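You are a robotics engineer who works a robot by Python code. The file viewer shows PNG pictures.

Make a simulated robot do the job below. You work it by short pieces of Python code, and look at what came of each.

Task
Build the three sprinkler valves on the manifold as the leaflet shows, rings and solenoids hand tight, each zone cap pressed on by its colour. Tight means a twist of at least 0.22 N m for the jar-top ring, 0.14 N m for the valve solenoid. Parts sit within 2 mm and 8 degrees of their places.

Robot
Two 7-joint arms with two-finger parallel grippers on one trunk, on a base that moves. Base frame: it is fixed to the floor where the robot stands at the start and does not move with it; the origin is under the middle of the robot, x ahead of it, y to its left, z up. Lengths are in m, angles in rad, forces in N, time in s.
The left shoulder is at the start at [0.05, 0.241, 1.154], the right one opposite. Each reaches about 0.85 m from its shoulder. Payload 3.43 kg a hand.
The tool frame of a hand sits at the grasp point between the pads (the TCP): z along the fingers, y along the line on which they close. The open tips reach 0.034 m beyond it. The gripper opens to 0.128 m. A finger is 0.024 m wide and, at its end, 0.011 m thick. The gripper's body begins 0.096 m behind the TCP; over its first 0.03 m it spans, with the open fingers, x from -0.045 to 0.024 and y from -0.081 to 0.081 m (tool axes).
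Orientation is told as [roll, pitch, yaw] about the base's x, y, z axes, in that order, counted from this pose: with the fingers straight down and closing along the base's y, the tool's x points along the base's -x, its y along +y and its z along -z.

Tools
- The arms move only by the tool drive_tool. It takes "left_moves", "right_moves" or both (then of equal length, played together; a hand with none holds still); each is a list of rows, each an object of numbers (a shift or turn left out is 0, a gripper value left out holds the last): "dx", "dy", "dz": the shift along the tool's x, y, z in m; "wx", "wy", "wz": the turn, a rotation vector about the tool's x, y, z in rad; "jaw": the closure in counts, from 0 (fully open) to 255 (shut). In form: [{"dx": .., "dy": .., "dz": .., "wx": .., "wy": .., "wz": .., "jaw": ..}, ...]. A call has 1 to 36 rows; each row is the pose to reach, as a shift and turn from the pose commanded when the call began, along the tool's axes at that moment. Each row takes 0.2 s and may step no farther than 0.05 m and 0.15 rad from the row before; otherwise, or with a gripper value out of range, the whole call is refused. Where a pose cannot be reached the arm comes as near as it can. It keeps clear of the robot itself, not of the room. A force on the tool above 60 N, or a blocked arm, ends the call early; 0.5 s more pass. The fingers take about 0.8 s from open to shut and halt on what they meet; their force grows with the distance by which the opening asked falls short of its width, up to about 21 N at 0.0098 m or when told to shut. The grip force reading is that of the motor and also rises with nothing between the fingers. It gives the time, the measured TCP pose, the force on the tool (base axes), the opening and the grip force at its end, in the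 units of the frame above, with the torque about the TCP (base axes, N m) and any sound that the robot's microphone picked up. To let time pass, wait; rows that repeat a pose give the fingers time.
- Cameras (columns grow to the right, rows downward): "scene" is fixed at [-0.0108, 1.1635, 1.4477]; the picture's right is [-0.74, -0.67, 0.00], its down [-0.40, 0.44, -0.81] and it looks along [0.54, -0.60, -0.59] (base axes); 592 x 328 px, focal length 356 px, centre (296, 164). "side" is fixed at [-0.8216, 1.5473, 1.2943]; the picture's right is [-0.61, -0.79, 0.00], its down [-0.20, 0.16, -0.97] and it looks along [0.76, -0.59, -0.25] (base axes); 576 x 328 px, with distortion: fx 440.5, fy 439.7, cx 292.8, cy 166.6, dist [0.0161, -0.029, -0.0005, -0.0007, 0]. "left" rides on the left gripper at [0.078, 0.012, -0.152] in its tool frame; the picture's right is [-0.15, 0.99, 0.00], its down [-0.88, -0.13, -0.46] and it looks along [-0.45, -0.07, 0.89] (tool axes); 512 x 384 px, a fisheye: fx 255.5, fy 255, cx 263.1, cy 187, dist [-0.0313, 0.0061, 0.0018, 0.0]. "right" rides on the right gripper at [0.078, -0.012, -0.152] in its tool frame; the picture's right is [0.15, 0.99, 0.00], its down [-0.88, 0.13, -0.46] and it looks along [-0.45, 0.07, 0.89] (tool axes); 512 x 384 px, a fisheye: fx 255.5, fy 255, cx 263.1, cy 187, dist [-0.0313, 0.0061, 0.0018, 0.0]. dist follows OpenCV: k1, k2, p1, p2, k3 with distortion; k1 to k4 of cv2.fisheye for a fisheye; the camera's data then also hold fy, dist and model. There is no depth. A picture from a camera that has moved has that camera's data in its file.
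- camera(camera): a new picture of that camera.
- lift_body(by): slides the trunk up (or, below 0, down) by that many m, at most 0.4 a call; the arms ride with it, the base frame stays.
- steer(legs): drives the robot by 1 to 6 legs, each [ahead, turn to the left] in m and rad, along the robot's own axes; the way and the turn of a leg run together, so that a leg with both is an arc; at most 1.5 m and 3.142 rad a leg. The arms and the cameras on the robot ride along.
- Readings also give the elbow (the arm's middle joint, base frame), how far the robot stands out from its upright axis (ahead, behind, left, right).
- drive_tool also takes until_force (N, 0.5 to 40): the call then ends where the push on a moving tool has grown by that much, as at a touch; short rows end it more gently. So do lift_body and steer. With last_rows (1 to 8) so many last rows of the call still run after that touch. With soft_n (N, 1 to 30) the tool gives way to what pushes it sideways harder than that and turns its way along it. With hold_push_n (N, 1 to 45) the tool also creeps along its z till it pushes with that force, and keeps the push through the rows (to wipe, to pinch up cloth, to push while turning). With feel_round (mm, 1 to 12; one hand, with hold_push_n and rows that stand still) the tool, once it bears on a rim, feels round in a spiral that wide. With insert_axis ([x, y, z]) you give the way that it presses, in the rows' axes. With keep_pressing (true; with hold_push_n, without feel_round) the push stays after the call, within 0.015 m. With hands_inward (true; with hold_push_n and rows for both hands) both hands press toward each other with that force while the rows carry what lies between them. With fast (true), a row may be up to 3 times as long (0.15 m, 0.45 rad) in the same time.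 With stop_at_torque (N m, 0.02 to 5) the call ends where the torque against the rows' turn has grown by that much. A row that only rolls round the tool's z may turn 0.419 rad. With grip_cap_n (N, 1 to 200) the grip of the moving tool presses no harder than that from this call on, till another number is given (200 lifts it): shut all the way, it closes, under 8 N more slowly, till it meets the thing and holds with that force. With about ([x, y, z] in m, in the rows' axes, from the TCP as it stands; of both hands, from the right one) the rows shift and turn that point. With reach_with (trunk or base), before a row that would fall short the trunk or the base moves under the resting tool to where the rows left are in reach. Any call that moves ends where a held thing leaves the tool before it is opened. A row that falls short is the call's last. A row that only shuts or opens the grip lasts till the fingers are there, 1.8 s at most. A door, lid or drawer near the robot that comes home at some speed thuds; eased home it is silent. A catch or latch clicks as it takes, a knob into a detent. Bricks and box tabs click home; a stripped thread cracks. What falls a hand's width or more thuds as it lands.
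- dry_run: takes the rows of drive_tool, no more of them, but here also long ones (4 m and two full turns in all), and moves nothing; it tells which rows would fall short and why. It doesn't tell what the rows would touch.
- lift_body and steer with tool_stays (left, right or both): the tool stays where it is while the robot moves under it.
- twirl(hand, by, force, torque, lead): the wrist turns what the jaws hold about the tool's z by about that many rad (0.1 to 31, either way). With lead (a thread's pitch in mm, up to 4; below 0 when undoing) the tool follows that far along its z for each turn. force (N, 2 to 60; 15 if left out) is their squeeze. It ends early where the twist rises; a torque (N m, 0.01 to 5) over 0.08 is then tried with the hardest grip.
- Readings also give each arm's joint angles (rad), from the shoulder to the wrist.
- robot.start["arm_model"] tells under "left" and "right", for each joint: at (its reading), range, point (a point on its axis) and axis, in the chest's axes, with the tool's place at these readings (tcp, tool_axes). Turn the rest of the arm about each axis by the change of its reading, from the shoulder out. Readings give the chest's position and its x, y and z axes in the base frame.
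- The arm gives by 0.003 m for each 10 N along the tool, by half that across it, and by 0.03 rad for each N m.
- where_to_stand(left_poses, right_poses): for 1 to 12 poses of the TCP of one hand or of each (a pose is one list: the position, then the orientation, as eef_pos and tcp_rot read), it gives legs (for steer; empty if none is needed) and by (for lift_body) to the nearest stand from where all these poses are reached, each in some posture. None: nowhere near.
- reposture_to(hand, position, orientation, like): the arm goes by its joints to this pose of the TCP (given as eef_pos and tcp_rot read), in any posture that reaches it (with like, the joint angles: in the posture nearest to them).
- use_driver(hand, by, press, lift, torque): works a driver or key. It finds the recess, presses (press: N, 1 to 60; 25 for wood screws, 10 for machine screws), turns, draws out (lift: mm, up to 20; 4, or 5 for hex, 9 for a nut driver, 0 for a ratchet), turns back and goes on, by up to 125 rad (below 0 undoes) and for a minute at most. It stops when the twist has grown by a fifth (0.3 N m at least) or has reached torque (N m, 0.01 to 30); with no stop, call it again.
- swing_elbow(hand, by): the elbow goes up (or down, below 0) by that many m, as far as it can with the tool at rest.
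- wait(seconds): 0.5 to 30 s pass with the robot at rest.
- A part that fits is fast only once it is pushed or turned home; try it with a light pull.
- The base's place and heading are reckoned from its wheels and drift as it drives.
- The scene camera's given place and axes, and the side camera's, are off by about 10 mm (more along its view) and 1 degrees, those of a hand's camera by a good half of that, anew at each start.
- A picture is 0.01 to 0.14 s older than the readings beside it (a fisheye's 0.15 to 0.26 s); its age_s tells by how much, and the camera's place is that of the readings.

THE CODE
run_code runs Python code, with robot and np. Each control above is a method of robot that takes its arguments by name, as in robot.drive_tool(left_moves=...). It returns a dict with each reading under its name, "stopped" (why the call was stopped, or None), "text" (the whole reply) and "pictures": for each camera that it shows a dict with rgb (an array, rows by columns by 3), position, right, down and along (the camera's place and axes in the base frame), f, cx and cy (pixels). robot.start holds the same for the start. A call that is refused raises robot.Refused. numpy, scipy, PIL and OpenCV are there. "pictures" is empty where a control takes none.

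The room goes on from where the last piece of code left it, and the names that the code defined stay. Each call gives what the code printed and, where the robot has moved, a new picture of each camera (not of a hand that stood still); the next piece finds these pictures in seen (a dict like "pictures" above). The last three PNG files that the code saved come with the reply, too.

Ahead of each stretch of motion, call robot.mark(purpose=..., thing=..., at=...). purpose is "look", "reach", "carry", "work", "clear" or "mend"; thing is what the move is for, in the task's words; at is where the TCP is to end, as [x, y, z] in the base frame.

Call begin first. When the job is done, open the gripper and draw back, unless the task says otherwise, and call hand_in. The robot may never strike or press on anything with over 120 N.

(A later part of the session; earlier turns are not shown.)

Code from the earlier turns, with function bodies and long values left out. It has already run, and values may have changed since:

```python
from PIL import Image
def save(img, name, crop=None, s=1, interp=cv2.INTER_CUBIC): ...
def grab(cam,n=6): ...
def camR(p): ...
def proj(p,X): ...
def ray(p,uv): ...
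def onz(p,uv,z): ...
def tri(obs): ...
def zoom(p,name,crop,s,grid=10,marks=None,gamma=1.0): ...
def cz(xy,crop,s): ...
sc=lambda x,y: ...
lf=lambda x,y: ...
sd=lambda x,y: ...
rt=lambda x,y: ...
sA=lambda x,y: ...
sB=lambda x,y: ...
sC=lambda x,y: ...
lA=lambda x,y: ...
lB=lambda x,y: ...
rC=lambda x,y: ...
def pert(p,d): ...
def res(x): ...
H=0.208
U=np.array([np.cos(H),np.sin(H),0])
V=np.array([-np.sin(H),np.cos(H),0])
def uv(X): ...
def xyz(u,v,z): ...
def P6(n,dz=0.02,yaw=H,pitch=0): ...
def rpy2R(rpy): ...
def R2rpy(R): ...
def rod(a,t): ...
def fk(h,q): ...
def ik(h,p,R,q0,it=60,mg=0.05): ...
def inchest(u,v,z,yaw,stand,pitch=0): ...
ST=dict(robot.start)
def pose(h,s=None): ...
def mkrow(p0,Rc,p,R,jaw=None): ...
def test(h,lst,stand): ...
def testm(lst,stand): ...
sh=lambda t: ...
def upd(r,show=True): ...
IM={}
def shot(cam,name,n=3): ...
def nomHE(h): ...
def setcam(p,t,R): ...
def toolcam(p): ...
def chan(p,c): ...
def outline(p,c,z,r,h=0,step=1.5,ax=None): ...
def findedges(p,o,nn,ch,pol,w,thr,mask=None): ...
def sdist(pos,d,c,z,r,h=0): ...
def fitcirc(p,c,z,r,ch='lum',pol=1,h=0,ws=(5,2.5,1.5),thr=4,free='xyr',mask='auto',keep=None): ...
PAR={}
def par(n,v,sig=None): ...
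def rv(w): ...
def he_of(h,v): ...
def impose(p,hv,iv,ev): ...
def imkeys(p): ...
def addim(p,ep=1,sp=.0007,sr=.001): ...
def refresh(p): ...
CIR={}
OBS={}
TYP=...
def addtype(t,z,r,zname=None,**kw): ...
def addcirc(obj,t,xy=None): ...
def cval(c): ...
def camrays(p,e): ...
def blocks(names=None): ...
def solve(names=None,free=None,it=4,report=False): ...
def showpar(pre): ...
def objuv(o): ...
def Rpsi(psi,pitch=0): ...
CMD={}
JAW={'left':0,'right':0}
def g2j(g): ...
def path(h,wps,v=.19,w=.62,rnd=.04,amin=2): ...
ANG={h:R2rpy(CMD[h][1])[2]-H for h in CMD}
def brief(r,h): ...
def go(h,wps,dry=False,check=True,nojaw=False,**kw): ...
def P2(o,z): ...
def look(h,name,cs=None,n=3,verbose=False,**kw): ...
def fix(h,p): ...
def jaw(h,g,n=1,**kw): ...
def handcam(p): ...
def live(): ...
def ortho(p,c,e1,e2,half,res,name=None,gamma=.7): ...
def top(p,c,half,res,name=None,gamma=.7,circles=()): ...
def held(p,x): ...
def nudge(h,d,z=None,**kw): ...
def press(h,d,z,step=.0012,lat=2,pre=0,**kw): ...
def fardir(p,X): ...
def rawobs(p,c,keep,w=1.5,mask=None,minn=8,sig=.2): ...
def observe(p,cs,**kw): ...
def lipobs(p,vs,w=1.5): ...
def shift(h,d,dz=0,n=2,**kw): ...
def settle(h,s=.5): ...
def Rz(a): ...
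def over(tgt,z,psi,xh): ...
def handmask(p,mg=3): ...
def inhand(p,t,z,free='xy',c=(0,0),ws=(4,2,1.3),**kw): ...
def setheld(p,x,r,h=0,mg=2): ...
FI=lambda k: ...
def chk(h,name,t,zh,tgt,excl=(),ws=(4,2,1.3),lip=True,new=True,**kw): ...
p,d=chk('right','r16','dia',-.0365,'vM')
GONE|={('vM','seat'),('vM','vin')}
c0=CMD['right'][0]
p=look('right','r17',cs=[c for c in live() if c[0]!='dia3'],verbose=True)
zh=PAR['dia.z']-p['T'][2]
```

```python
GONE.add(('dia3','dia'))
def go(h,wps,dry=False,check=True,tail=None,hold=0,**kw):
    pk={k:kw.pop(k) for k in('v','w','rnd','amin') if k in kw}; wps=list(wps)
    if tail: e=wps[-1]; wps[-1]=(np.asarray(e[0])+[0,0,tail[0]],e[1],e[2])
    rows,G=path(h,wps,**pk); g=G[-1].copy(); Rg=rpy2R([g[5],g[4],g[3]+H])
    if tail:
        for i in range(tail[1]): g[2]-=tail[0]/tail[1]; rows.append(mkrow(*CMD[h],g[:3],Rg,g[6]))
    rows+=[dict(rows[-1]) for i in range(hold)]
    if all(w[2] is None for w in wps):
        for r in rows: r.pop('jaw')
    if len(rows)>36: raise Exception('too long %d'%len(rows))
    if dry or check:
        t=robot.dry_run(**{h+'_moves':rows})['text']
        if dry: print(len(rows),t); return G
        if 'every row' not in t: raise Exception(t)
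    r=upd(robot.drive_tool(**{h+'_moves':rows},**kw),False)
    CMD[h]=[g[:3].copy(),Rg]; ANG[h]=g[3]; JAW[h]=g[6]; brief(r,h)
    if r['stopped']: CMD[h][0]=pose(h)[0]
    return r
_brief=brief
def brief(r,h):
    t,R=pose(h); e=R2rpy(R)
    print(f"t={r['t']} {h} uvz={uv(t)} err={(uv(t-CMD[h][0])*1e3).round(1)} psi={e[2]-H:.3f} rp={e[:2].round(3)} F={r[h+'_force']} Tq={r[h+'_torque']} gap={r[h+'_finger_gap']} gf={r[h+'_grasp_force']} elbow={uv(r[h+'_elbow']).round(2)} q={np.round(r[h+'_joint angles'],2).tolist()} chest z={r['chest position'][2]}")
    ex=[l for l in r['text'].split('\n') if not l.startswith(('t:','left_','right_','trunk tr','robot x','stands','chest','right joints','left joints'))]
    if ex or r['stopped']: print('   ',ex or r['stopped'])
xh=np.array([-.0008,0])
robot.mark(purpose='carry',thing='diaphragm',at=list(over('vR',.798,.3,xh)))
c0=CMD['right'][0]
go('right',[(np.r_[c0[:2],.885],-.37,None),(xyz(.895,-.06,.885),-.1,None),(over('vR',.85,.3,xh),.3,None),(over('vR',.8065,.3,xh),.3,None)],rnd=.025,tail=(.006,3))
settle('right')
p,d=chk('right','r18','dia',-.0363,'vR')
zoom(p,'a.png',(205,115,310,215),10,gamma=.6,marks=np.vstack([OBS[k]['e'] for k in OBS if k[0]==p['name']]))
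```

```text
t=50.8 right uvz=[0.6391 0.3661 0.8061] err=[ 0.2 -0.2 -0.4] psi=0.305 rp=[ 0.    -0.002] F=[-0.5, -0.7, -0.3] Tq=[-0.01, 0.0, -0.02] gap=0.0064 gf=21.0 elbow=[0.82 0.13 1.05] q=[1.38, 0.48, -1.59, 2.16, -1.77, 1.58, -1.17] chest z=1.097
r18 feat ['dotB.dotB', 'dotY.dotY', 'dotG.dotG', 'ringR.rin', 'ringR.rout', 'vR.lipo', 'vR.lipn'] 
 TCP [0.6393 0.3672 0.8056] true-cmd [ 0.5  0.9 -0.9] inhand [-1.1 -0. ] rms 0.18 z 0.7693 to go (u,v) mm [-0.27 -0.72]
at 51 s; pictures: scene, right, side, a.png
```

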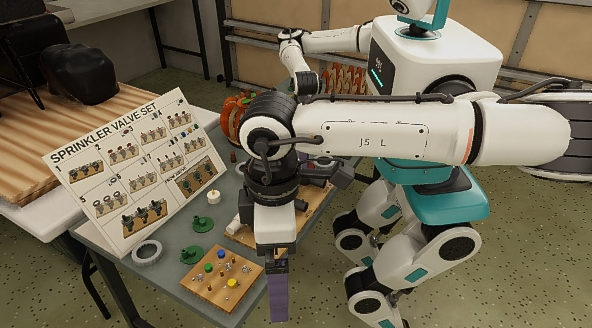

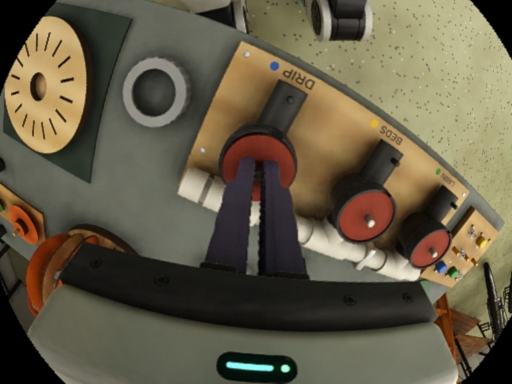

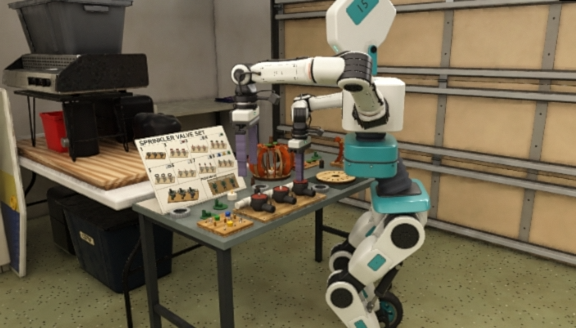

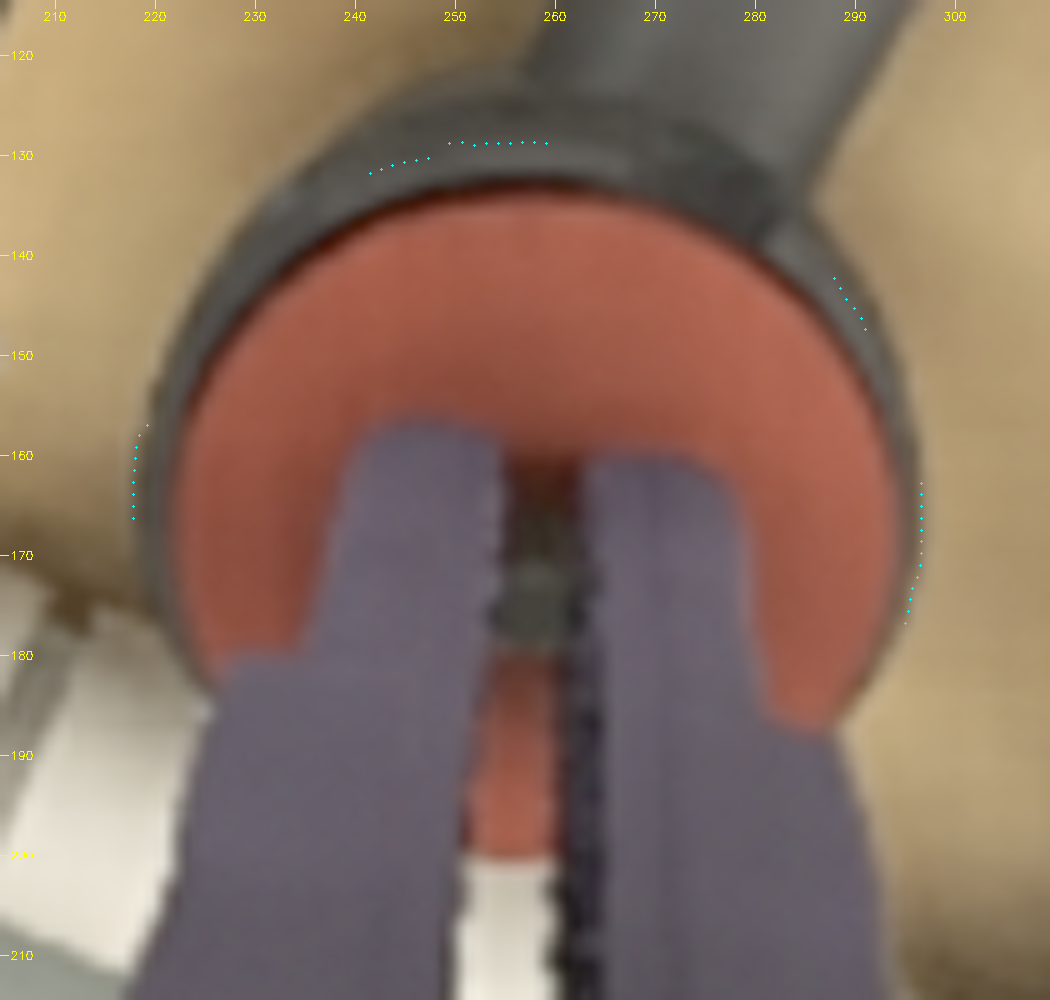

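```python
press('right',d*.75,.794,lat=1,pre=.0015,until_force=3); settle('right')
p,d=chk('right','r19','dia',-.0363,'vR')
zoom(p,'a.png',(205,115,310,215),10,gamma=.6)
```

```text
t=53.0 right uvz=[0.6385 0.3661 0.8031] err=[-0.7 -0.5  9.1] psi=0.305 rp=[ 0.    -0.002] F=[0.9, 0.2, -0.5] Tq=[-0.06, 0.0, 0.0] gap=0.0064 gf=21.4 elbow=[0.82 0.12 1.04] q=[1.38, 0.48, -1.6, 2.16, -1.78, 1.57, -1.16] chest z=1.097
    ["stopped in row 6 (right hand): the force on the tool changed by as much as was asked; the commanded pose now lies on the row's line, as far along as the tool got"]
r19 feat ['dotB.dotB', 'dotY.dotY', 'dotG.dotG', 'ringR.rin', 'ringR.rout', 'vR.lipo', 'vR.lipn'] 
 TCP [0.6385 0.3664 0.8023] true-cmd [-0.6 -0.2 -0.8] inhand [-0.9  0. ] rms 0.16 z 0.7660 to go (u,v) mm [ 0.35 -0.14]
at 53 s; pictures: scene, right, side, a.png
```

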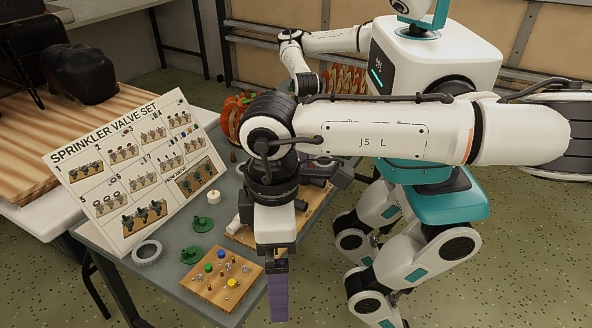

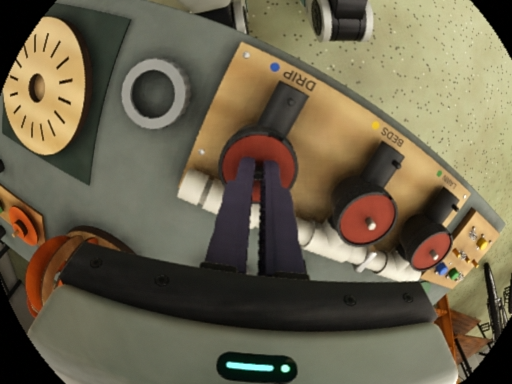

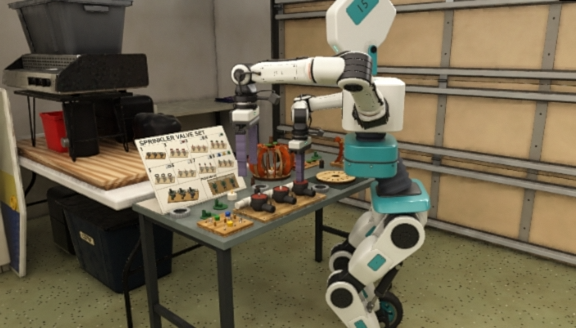

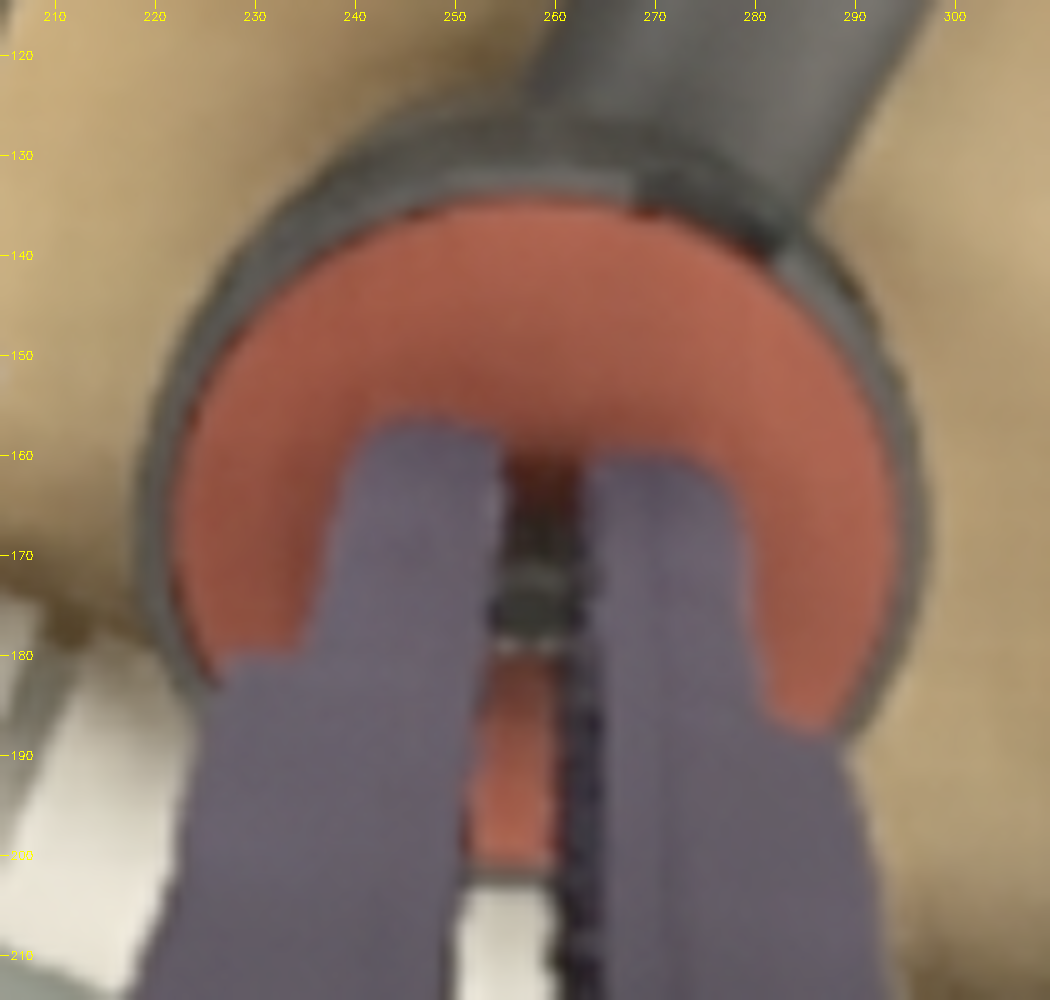

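```python
TYP['dia']['h']=0
for n in('l0','r1','l1','r2','r3'): observe(IM[n],[c for c in CIR if c[1]=='dia' and (n,c) in OBS],ws=(1.5,1.2))
solve(it=3); showpar(['dia.','he.r','lip'])
for n,t in(('r6','vL'),('r7','vL'),('r10','vL'),('r15','vM'),('r19','vR')):
    q=IM[n]; x,e,rms=inhand(q,'dia',-.0363,'xyz'); x2,e,rms2=inhand(q,'dia',-.036); c=held(q,x2); d=P2(t,0)-c; print(n,x[2],rms2,(uv(d)[:2]*1e3).round(2),c[2])
fix('right',IM['r19'])
press('right',d,.794,lat=1,pre=-.0009,until_force=3); settle('right')
p,d=chk('right','r20','dia',-.036,'vR')
zoom(p,'a.png',(205,115,310,215),10,gamma=.6)
```

```text
he.right.0=4.4±0.5; he.right.1=4.8±0.2; he.right.2=1.3±0.9; he.right.3=6.2±0.5; he.right.4=-0.3±0.5; he.right.5=-1.7±1.0; dia.z=705.7±1.1; dia.r=28.8±0.1; lip.z=764.8±1.0; lipo.r=32.8±0.1; lipn.r=31.7±0.1
r6 -0.035462344566310464 0.1807429938417526 [0.86 0.04] 0.7673605384948466
r7 -0.03551626541947864 0.14774407500712627 [1.26 0.47] 0.7677185376570692
r10 -0.03520961645872743 0.1543517599209253 [0.04 0.77] 0.7675441486716534
r15 -0.03511269644513154 0.15669124985594313 [-0.14  0.31] 0.7670458836597186
r19 -0.03484508386186534 0.1469135328743078 [0.9 0.1] 0.766594354414405
t=55.5 right uvz=[0.6387 0.3646 0.7993] err=[-0.8 -1.6  5.3] psi=0.305 rp=[ 0.    -0.002] F=[0.3, 0.3, 0.1] Tq=[0.0, -0.01, 0.03] gap=0.0064 gf=20.7 elbow=[0.82 0.12 1.04] q=[1.37, 0.48, -1.6, 2.16, -1.79, 1.57, -1.17] chest z=1.097
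    ["stopped in row 8 (right hand): the force on the tool changed by as much as was asked; the commanded pose now lies on the row's line, as far along as the tool got"]
r20 feat ['dotB.dotB', 'dotY.dotY', 'dotG.dotG', 'ringR.rin', 'ringR.rout', 'vR.lipo', 'vR.lipn'] 
 TCP [0.6398 0.3662 0.7988] true-cmd [ 0.3  0.  -0.5] inhand [-1.7  0.1] rms 0.23 z 0.7628 to go (u,v) mm [-0.3  -0.12]
at 56 s; pictures: scene, right, side, a.png
```

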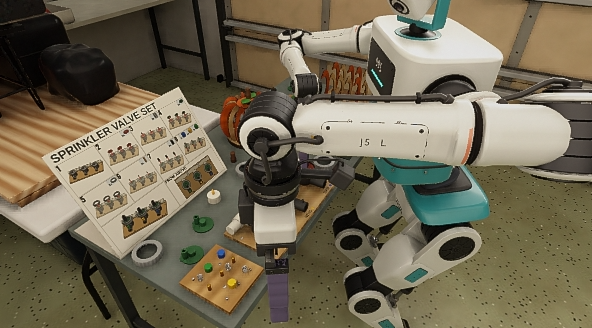

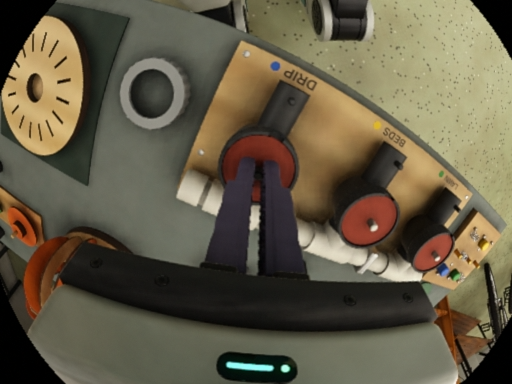

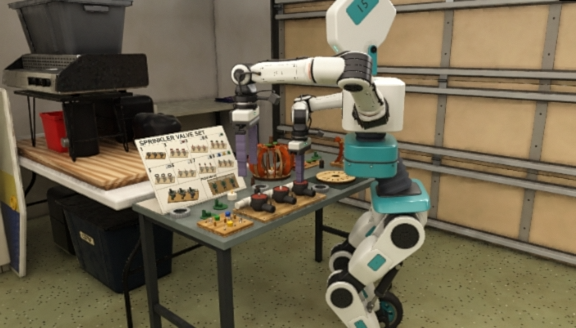

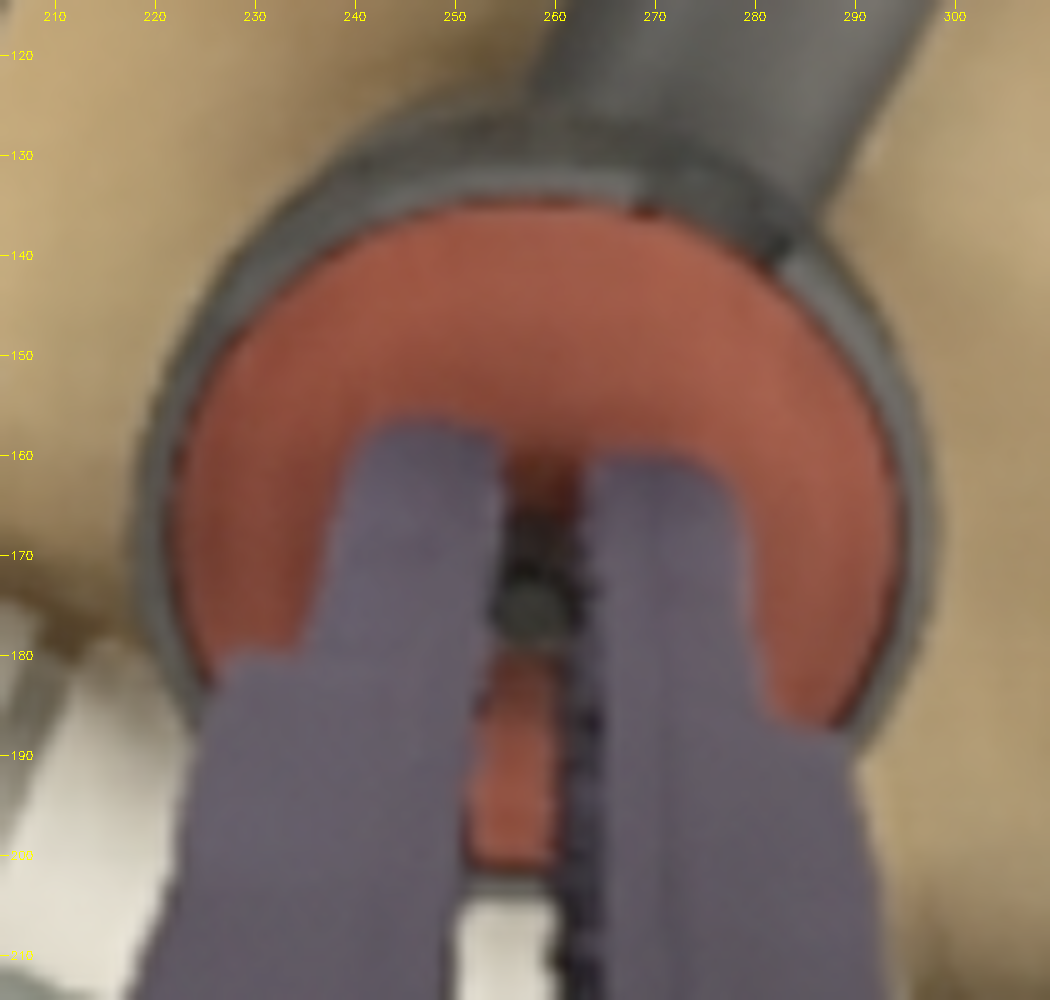

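```python
GONE|={('vR','seat'),('vR','vin')}
solve(it=2)
a=top(IM['r12'],xyz(1.01,-.21,.70),.05,.0002,gamma=.7); b=top(IM['r17'],xyz(1.01,-.21,.70),.05,.0002,gamma=.7)
c=top(IM['r11'],xyz(.795,.66,.70),.05,.0002,gamma=.7); d_=top(IM['l0'],xyz(.75,.753,.70),.05,.0002,gamma=.7)
Image.fromarray(np.vstack([np.hstack([a,b]),np.hstack([c,d_])])).save('a.png')
zoom(IM['r4'],'b.png',(285,190,375,290),11,gamma=.8)
zoom(IM['r4'],'c.png',(145,198,205,258),14,gamma=.7)
```

```text
at 56 s; pictures: a.png, b.png, c.png
```

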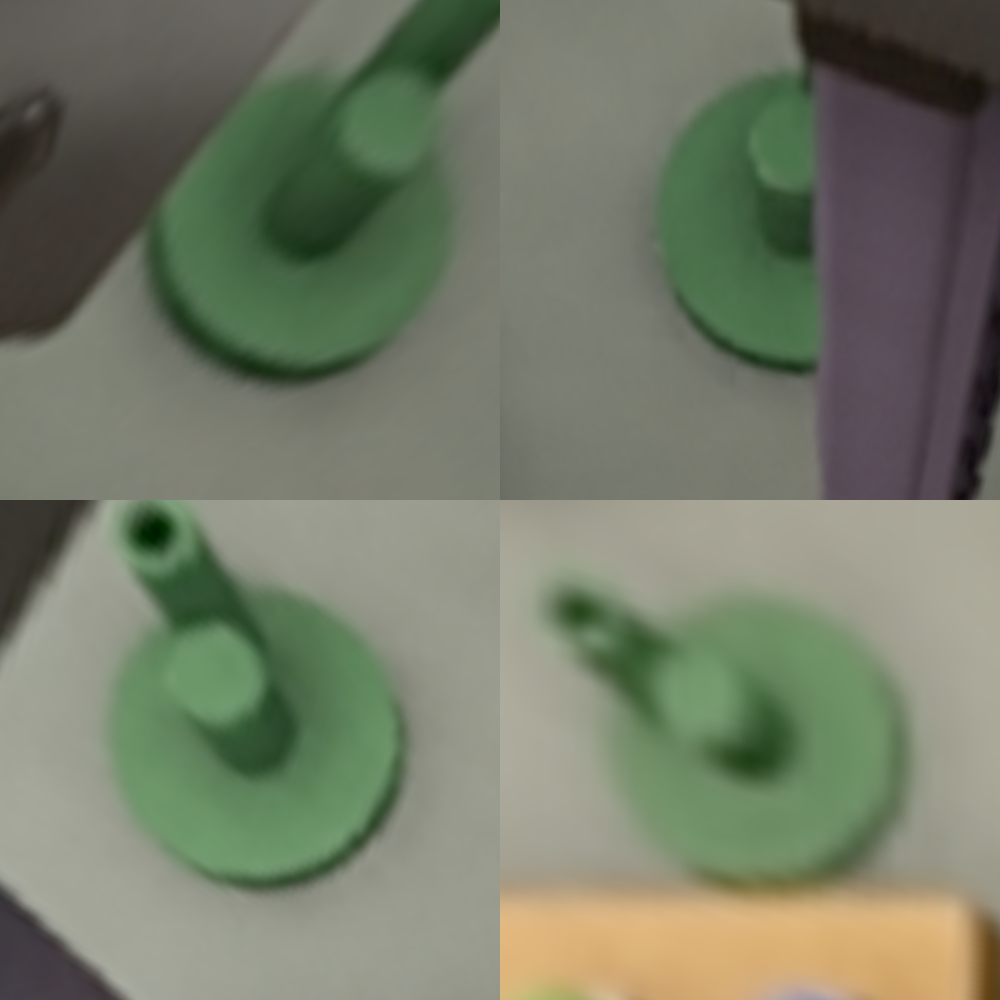

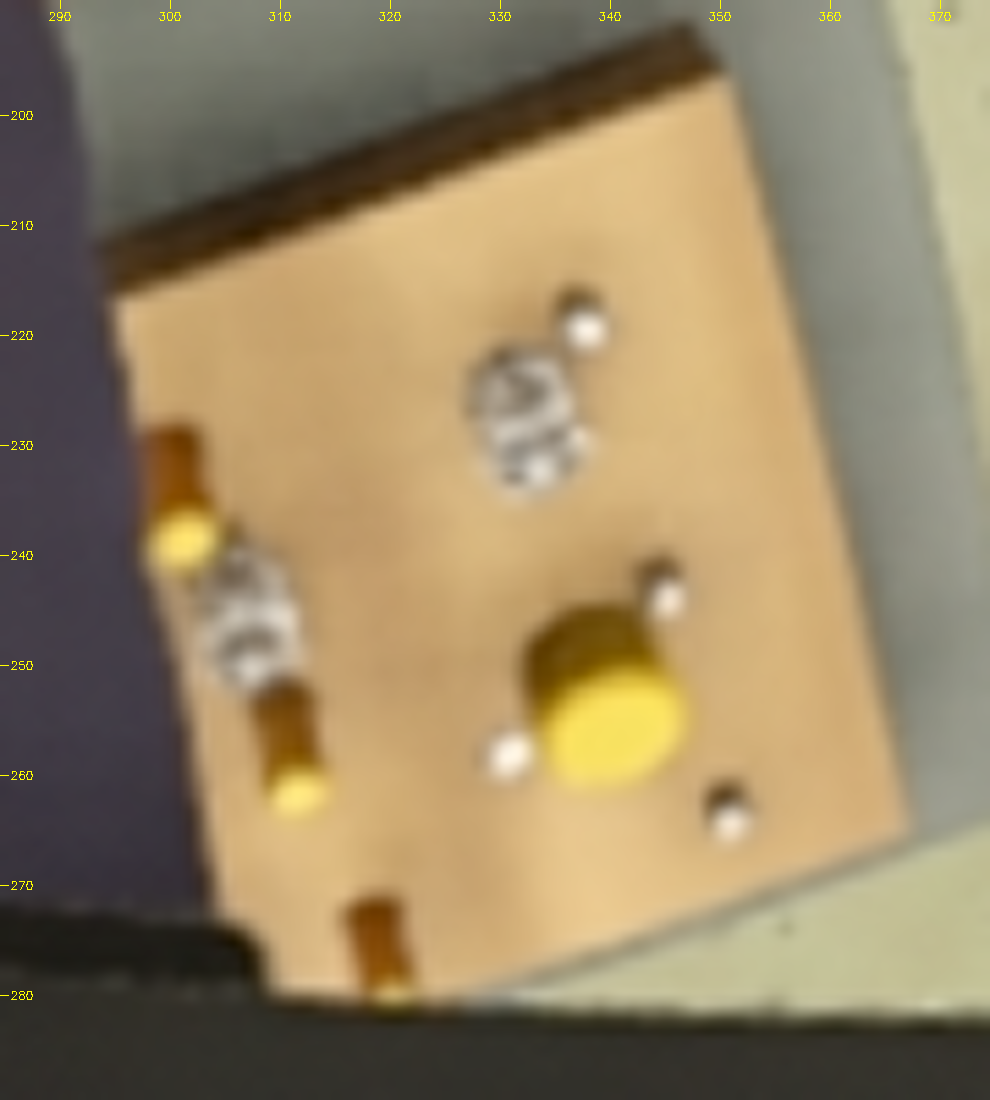

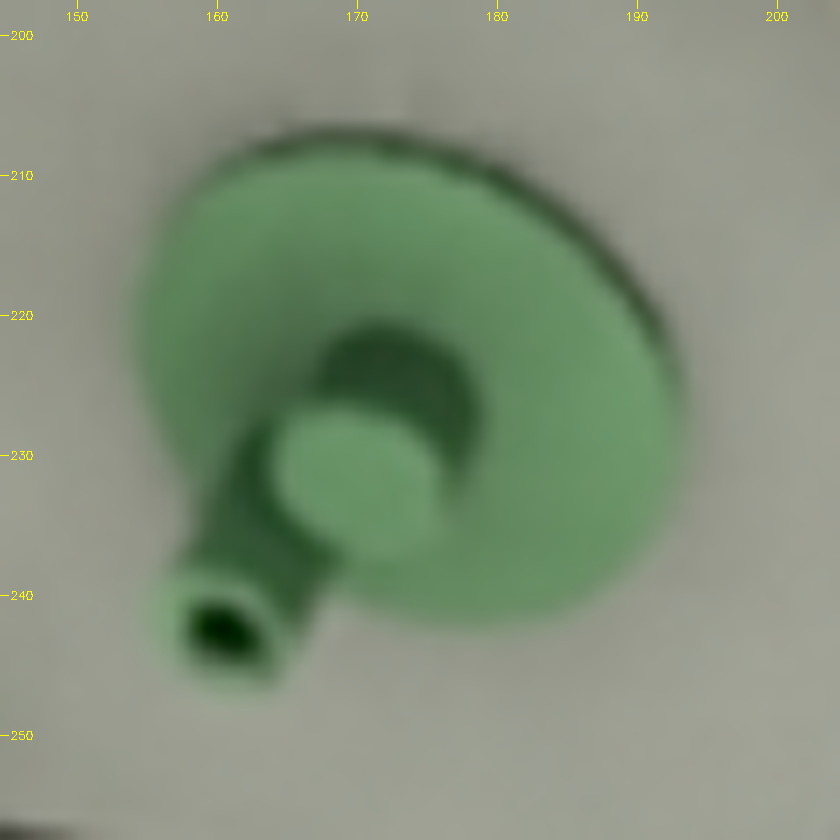

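```python
def opx(n,c,px,py): return proj(IM[n],c-V*(px-250)*.0002-U*(py-250)*.0002)[0]
c2=xyz(.795,.66,.70); c3=xyz(1.01,-.21,.70); c1=xyz(.75,.753,.70)
X,e=tri([(IM['r4'],(169.7,231.5)),(IM['r11'],opx('r11',c2,215,175)),(IM['r2'],(454.6,272.3))]); print('dome2',uv(X),e); zd=X[2]; D2=X
X,e=tri([(IM['r4'],(160.4,242.3)),(IM['r11'],opx('r11',c2,152,28)),(IM['r2'],(451.3,282.2))]); print('port2',uv(X),e); zp=X[2]; print(uv(X-D2),np.arctan2(*uv(X-D2)[[1,0]]))
X,e=tri([(IM['r12'],opx('r12',c3,388,122)),(IM['r17'],opx('r17',c3,300,140))]); print('dome3',uv(X),e); D3=onz(IM['r12'],opx('r12',c3,388,122),zd)
Pp=onz(IM['r12'],cz((255,997),(0,60),5),zp); print(uv(D3),uv(Pp-D3),np.arctan2(*uv(Pp-D3)[[1,0]]))
D1=onz(IM['l0'],opx('l0',c1,203,195),zd); Pp=onz(IM['l0'],lA(824,819),zp); print('bon1',uv(D1),uv(Pp-D1),np.arctan2(*uv(Pp-D1)[[1,0]]))
TR={'sprA':[('r4',(332.4,229.5)),('l0',lA(703,358))],'sprB':[('r4',(307.2,247.8)),('l0',lA(757,477))],'plA':[('r4',(301.2,238.3)),('l0',lA(708,498))],'plB':[('r4',(311.4,261.5)),('l0',lA(816,465))],'yel':[('r4',(340.3,255.6)),('l0',lA(824,332))]}
for k,o in TR.items():
    X,e=tri([(IM[n],px) for n,px in o]); print(k,uv(X),e)
for k,px,z in[('sprC',lA(888,552),.723),('plC',lA(912,435),.73),('green',lA(825,577),.723),('blue',lA(714,617),.723)]: print(k,uv(onz(IM['l0'],px,z)))
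# left arm posture plan
def chest(): return np.array(ST['chest position']),np.array(ST['chest axes']).T
def ikw(h,X,psi,q0,pitch=0):
    c,Rc=chest(); return ik(h,Rc.T@(X-c),Rc.T@Rpsi(psi,pitch),q0,it=150)
for q0 in([1.4,.9,-1.5,1.6,1.5,-1.6,0],[1.4,.9,-1.5,1.6,-1.6,1.6,-2]):
    q=q0
    for n,X,psi in[('hover',xyz(.6,.73,.83),.3),('spr',xyz(.68,.81,.745),.3),('vL',xyz(.64,.6,.8),.3),('vR',xyz(.64,.366,.8),0),('capR',xyz(.58,.366,.78),0),('bon1',xyz(.75,.753,.74),.4),('bon1',xyz(.75,.753,.74),3.4)]:
        q,e,ps=ikw('left',X,psi,q); c,Rc=chest(); print(n,q.round(2),round(e,4),uv(c+Rc@ps[3]).round(2))
```

```text
dome2 [0.7975 0.6582 0.7157] [[0.1, 0.3], [-0.4, 0.1], [0.0, -0.4]]
port2 [0.8159 0.6644 0.7238] [[0.1, 0.1], [0.2, -0.5], [-0.0, 0.3]]
[0.0183 0.0063 0.0081] 0.32918075264361674
dome3 [ 1.0167 -0.2204  0.7142] [[-0.0, 0.4], [-0.2, -0.5]]
[ 1.0137 -0.2182  0.7157] [ 0.0173 -0.0103  0.0081] -0.5374924021563063
bon1 [0.7502 0.7504 0.7157] [0.0088 0.0166 0.0081] 1.0818906019051613
sprA [0.6001 0.7309 0.7227] [[-0.1, -0.7], [0.4, 0.1]]
sprB [0.6382 0.7439 0.7257] [[-0.0, -0.2], [0.1, 0.0]]
plA [0.64   0.7246 0.7258] [[-0.1, -0.7], [0.4, 0.1]]
plB [0.64   0.7679 0.7273] [[0.0, -0.6], [0.3, 0.1]]
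yel [0.6012 0.7768 0.7266] [[0.0, -0.3], [0.2, 0.1]]
sprC [0.6768 0.7998 0.723 ]
plC [0.6387 0.8077 0.73  ]
green [0.6775 0.7711 0.723 ]
blue [0.6777 0.7239 0.723 ]
hover [ 1.42  0.86 -1.47  1.68  1.47 -1.57  0.52] 0.0 [0.3  0.78 1.07]
spr [ 1.33  0.53 -1.5   0.95  1.43 -1.41  0.13] 0.0 [0.39 0.74 1.03]
vL [ 1.37  0.59 -1.51  1.77  1.4  -1.55  0.89] 0.0 [0.38 0.75 1.04]
vR [ 1.35  0.03 -1.58  1.8   1.35 -1.61  1.17] 0.0 [0.5  0.63 1.03]
capR [ 1.3   0.11 -1.64  2.02  1.29 -1.6   1.32] 0.0001 [0.49 0.65 1.01]
bon1 [ 1.35  0.25 -1.54  0.69  1.45 -1.39  0.25] 0.0 [0.46 0.69 1.03]
bon1 [ 1.03 -0.02 -0.2   0.69  0.16 -1.71  2.95] 0.0 [0.48 0.62 0.95]
hover [ 1.44  0.86 -1.49  1.68 -1.66  1.56 -2.62] 0.0 [0.3  0.78 1.07]
spr [ 1.43  0.55 -1.72  1.01 -1.57  1.31 -2.95] 0.0079 [0.39 0.75 1.06]
vL [ 1.54  0.58 -1.73  1.77 -1.63  1.41 -2.24] 0.0 [0.39 0.75 1.09]
vR [ 1.51  0.02 -1.72  1.8  -1.66  1.44 -1.95] 0.0 [0.51 0.63 1.08]
capR [ 1.49  0.08 -1.78  2.02 -1.74  1.41 -1.78] 0.0001 [0.5  0.65 1.07]
bon1 [ 1.42  0.25 -1.74  0.69 -1.5   1.33 -2.89] 0.0 [0.47 0.69 1.05]
bon1 [ 1.43  0.25 -1.78  0.69 -1.47  1.31  0.1 ] 0.0 [0.47 0.69 1.05]
at 56 s; pictures: none, as the robot has not moved
```

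```python
par('bon3.x',D3[0]); par('bon3.y',D3[1]); par('bon2.x',D2[0]); par('bon2.y',D2[1]); par('bon1.x',D1[0]); par('bon1.y',D1[1])
robot.mark(purpose='clear',thing='diaphragm',at=list(P2('vR',.85)))
jaw('right',.018)
robot.mark(purpose='reach',thing='bonnet',at=list(P2('bon3',.79)))
c0=CMD['right'][0]
go('right',[(np.r_[c0[:2],.85],.3,.018),(xyz(.90,-.04,.88),-.2,.036),(P2('bon3',.86),-.54,.036),(P2('bon3',.79),-.54,.036)],rnd=.03)
robot.mark(purpose='reach',thing='spring',at=list(xyz(.60,.731,.83)))
X=xyz(.60,.731,.84)
r=upd(robot.reposture_to(hand='left',position=list(X),orientation=[0,0,H+.0],like=[1.42,.86,-1.47,1.68,1.47,-1.57,.22]),False)
CMD['left']=[X.copy(),Rpsi(0.)]; ANG['left']=0.; brief(r,'left')
```

```text
t=57.0 right uvz=[0.639  0.3641 0.7993] err=[-0.9 -2.1  0.5] psi=0.306 rp=[ 0.003 -0.001] F=[0.5, 0.5, 0.2] Tq=[0.01, 0.01, -0.03] gap=0.0186 gf=0.0 elbow=[0.82 0.13 1.04] q=[1.37, 0.48, -1.6, 2.16, -1.79, 1.56, -1.17] chest z=1.097
t=62.1 right uvz=[ 1.0136 -0.2204  0.789 ] err=[-0.1 -2.1 -1. ] psi=-0.538 rp=[0.    0.003] F=[-1.0, -1.1, -0.6] Tq=[-0.01, -0.01, 0.01] gap=0.0358 gf=0.0 elbow=[ 0.73 -0.16  1.08] q=[1.17, 1.49, -1.42, 0.77, -1.41, 1.38, -2.75] chest z=1.0965
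t=66.0 left uvz=[0.6009 0.7312 0.8399] err=[ 0.9  0.2 -0.1] psi=-0.002 rp=[0.003 0.   ] F=[-1.5, 0.4, 0.2] Tq=[0.03, 0.0, -0.01] gap=0.1278 gf=0.1 elbow=[0.3  0.78 1.07] q=[1.46, 0.86, -1.48, 1.68, 1.5, -1.59, 0.22] chest z=1.095
at 66 s; pictures: scene, right, left, side
```

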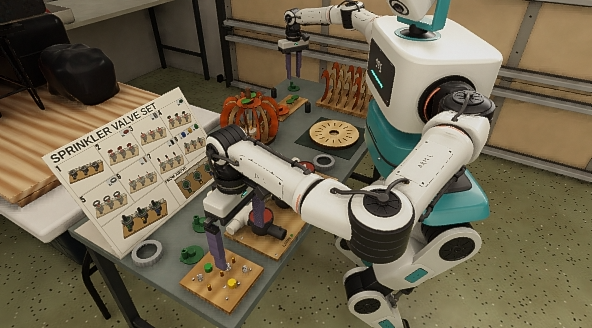

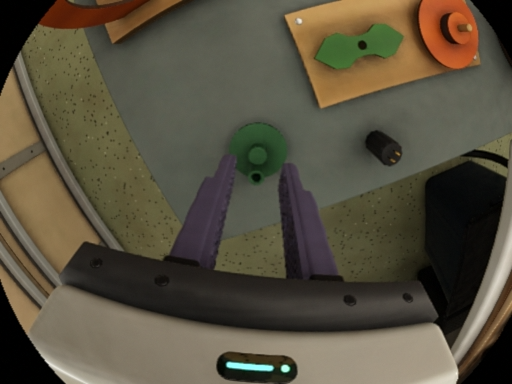

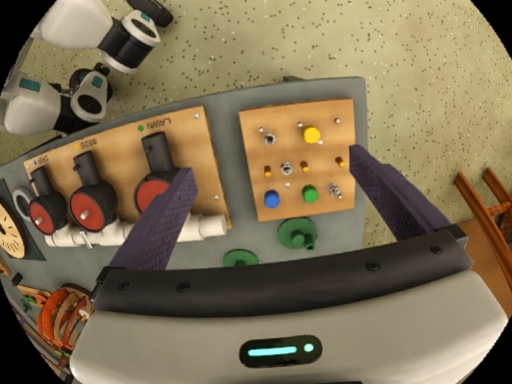

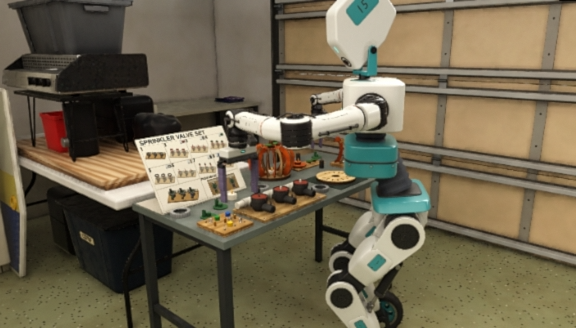

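```python
pr=look('right','r21',cs=[]); p=look('left','l2',cs=live(),n=5,verbose=True)
zoom(p,'a.png',(235,95,360,225),9,gamma=.9)
zoom(pr,'b.png',(220,115,300,195),13,gamma=.6)
zoom(p,'c.png',(15,100,215,250),6,gamma=.8)
```

```text
l2 ('dotB', 'dotB') ok 16 16 rms 0.19 shift [-0.2  1.2] r 4.6
   l2 ('dotY', 'dotY') ok 16 16 rms 0.06 shift [-0.4  1.4] r 4.1
   l2 ('dotG', 'dotG') ok 16 16 rms 0.08 shift [-0.4  1. ] r 3.7
   l2 ('ringR', 'rin') ok 35 38 rms 0.13 shift [-0.2  0.6] r 24.6
   l2 ('ringR', 'rout') ok 41 54 rms 0.17 shift [0.  0.6] r 36.5
at 66 s; pictures: a.png, b.png, c.png
```

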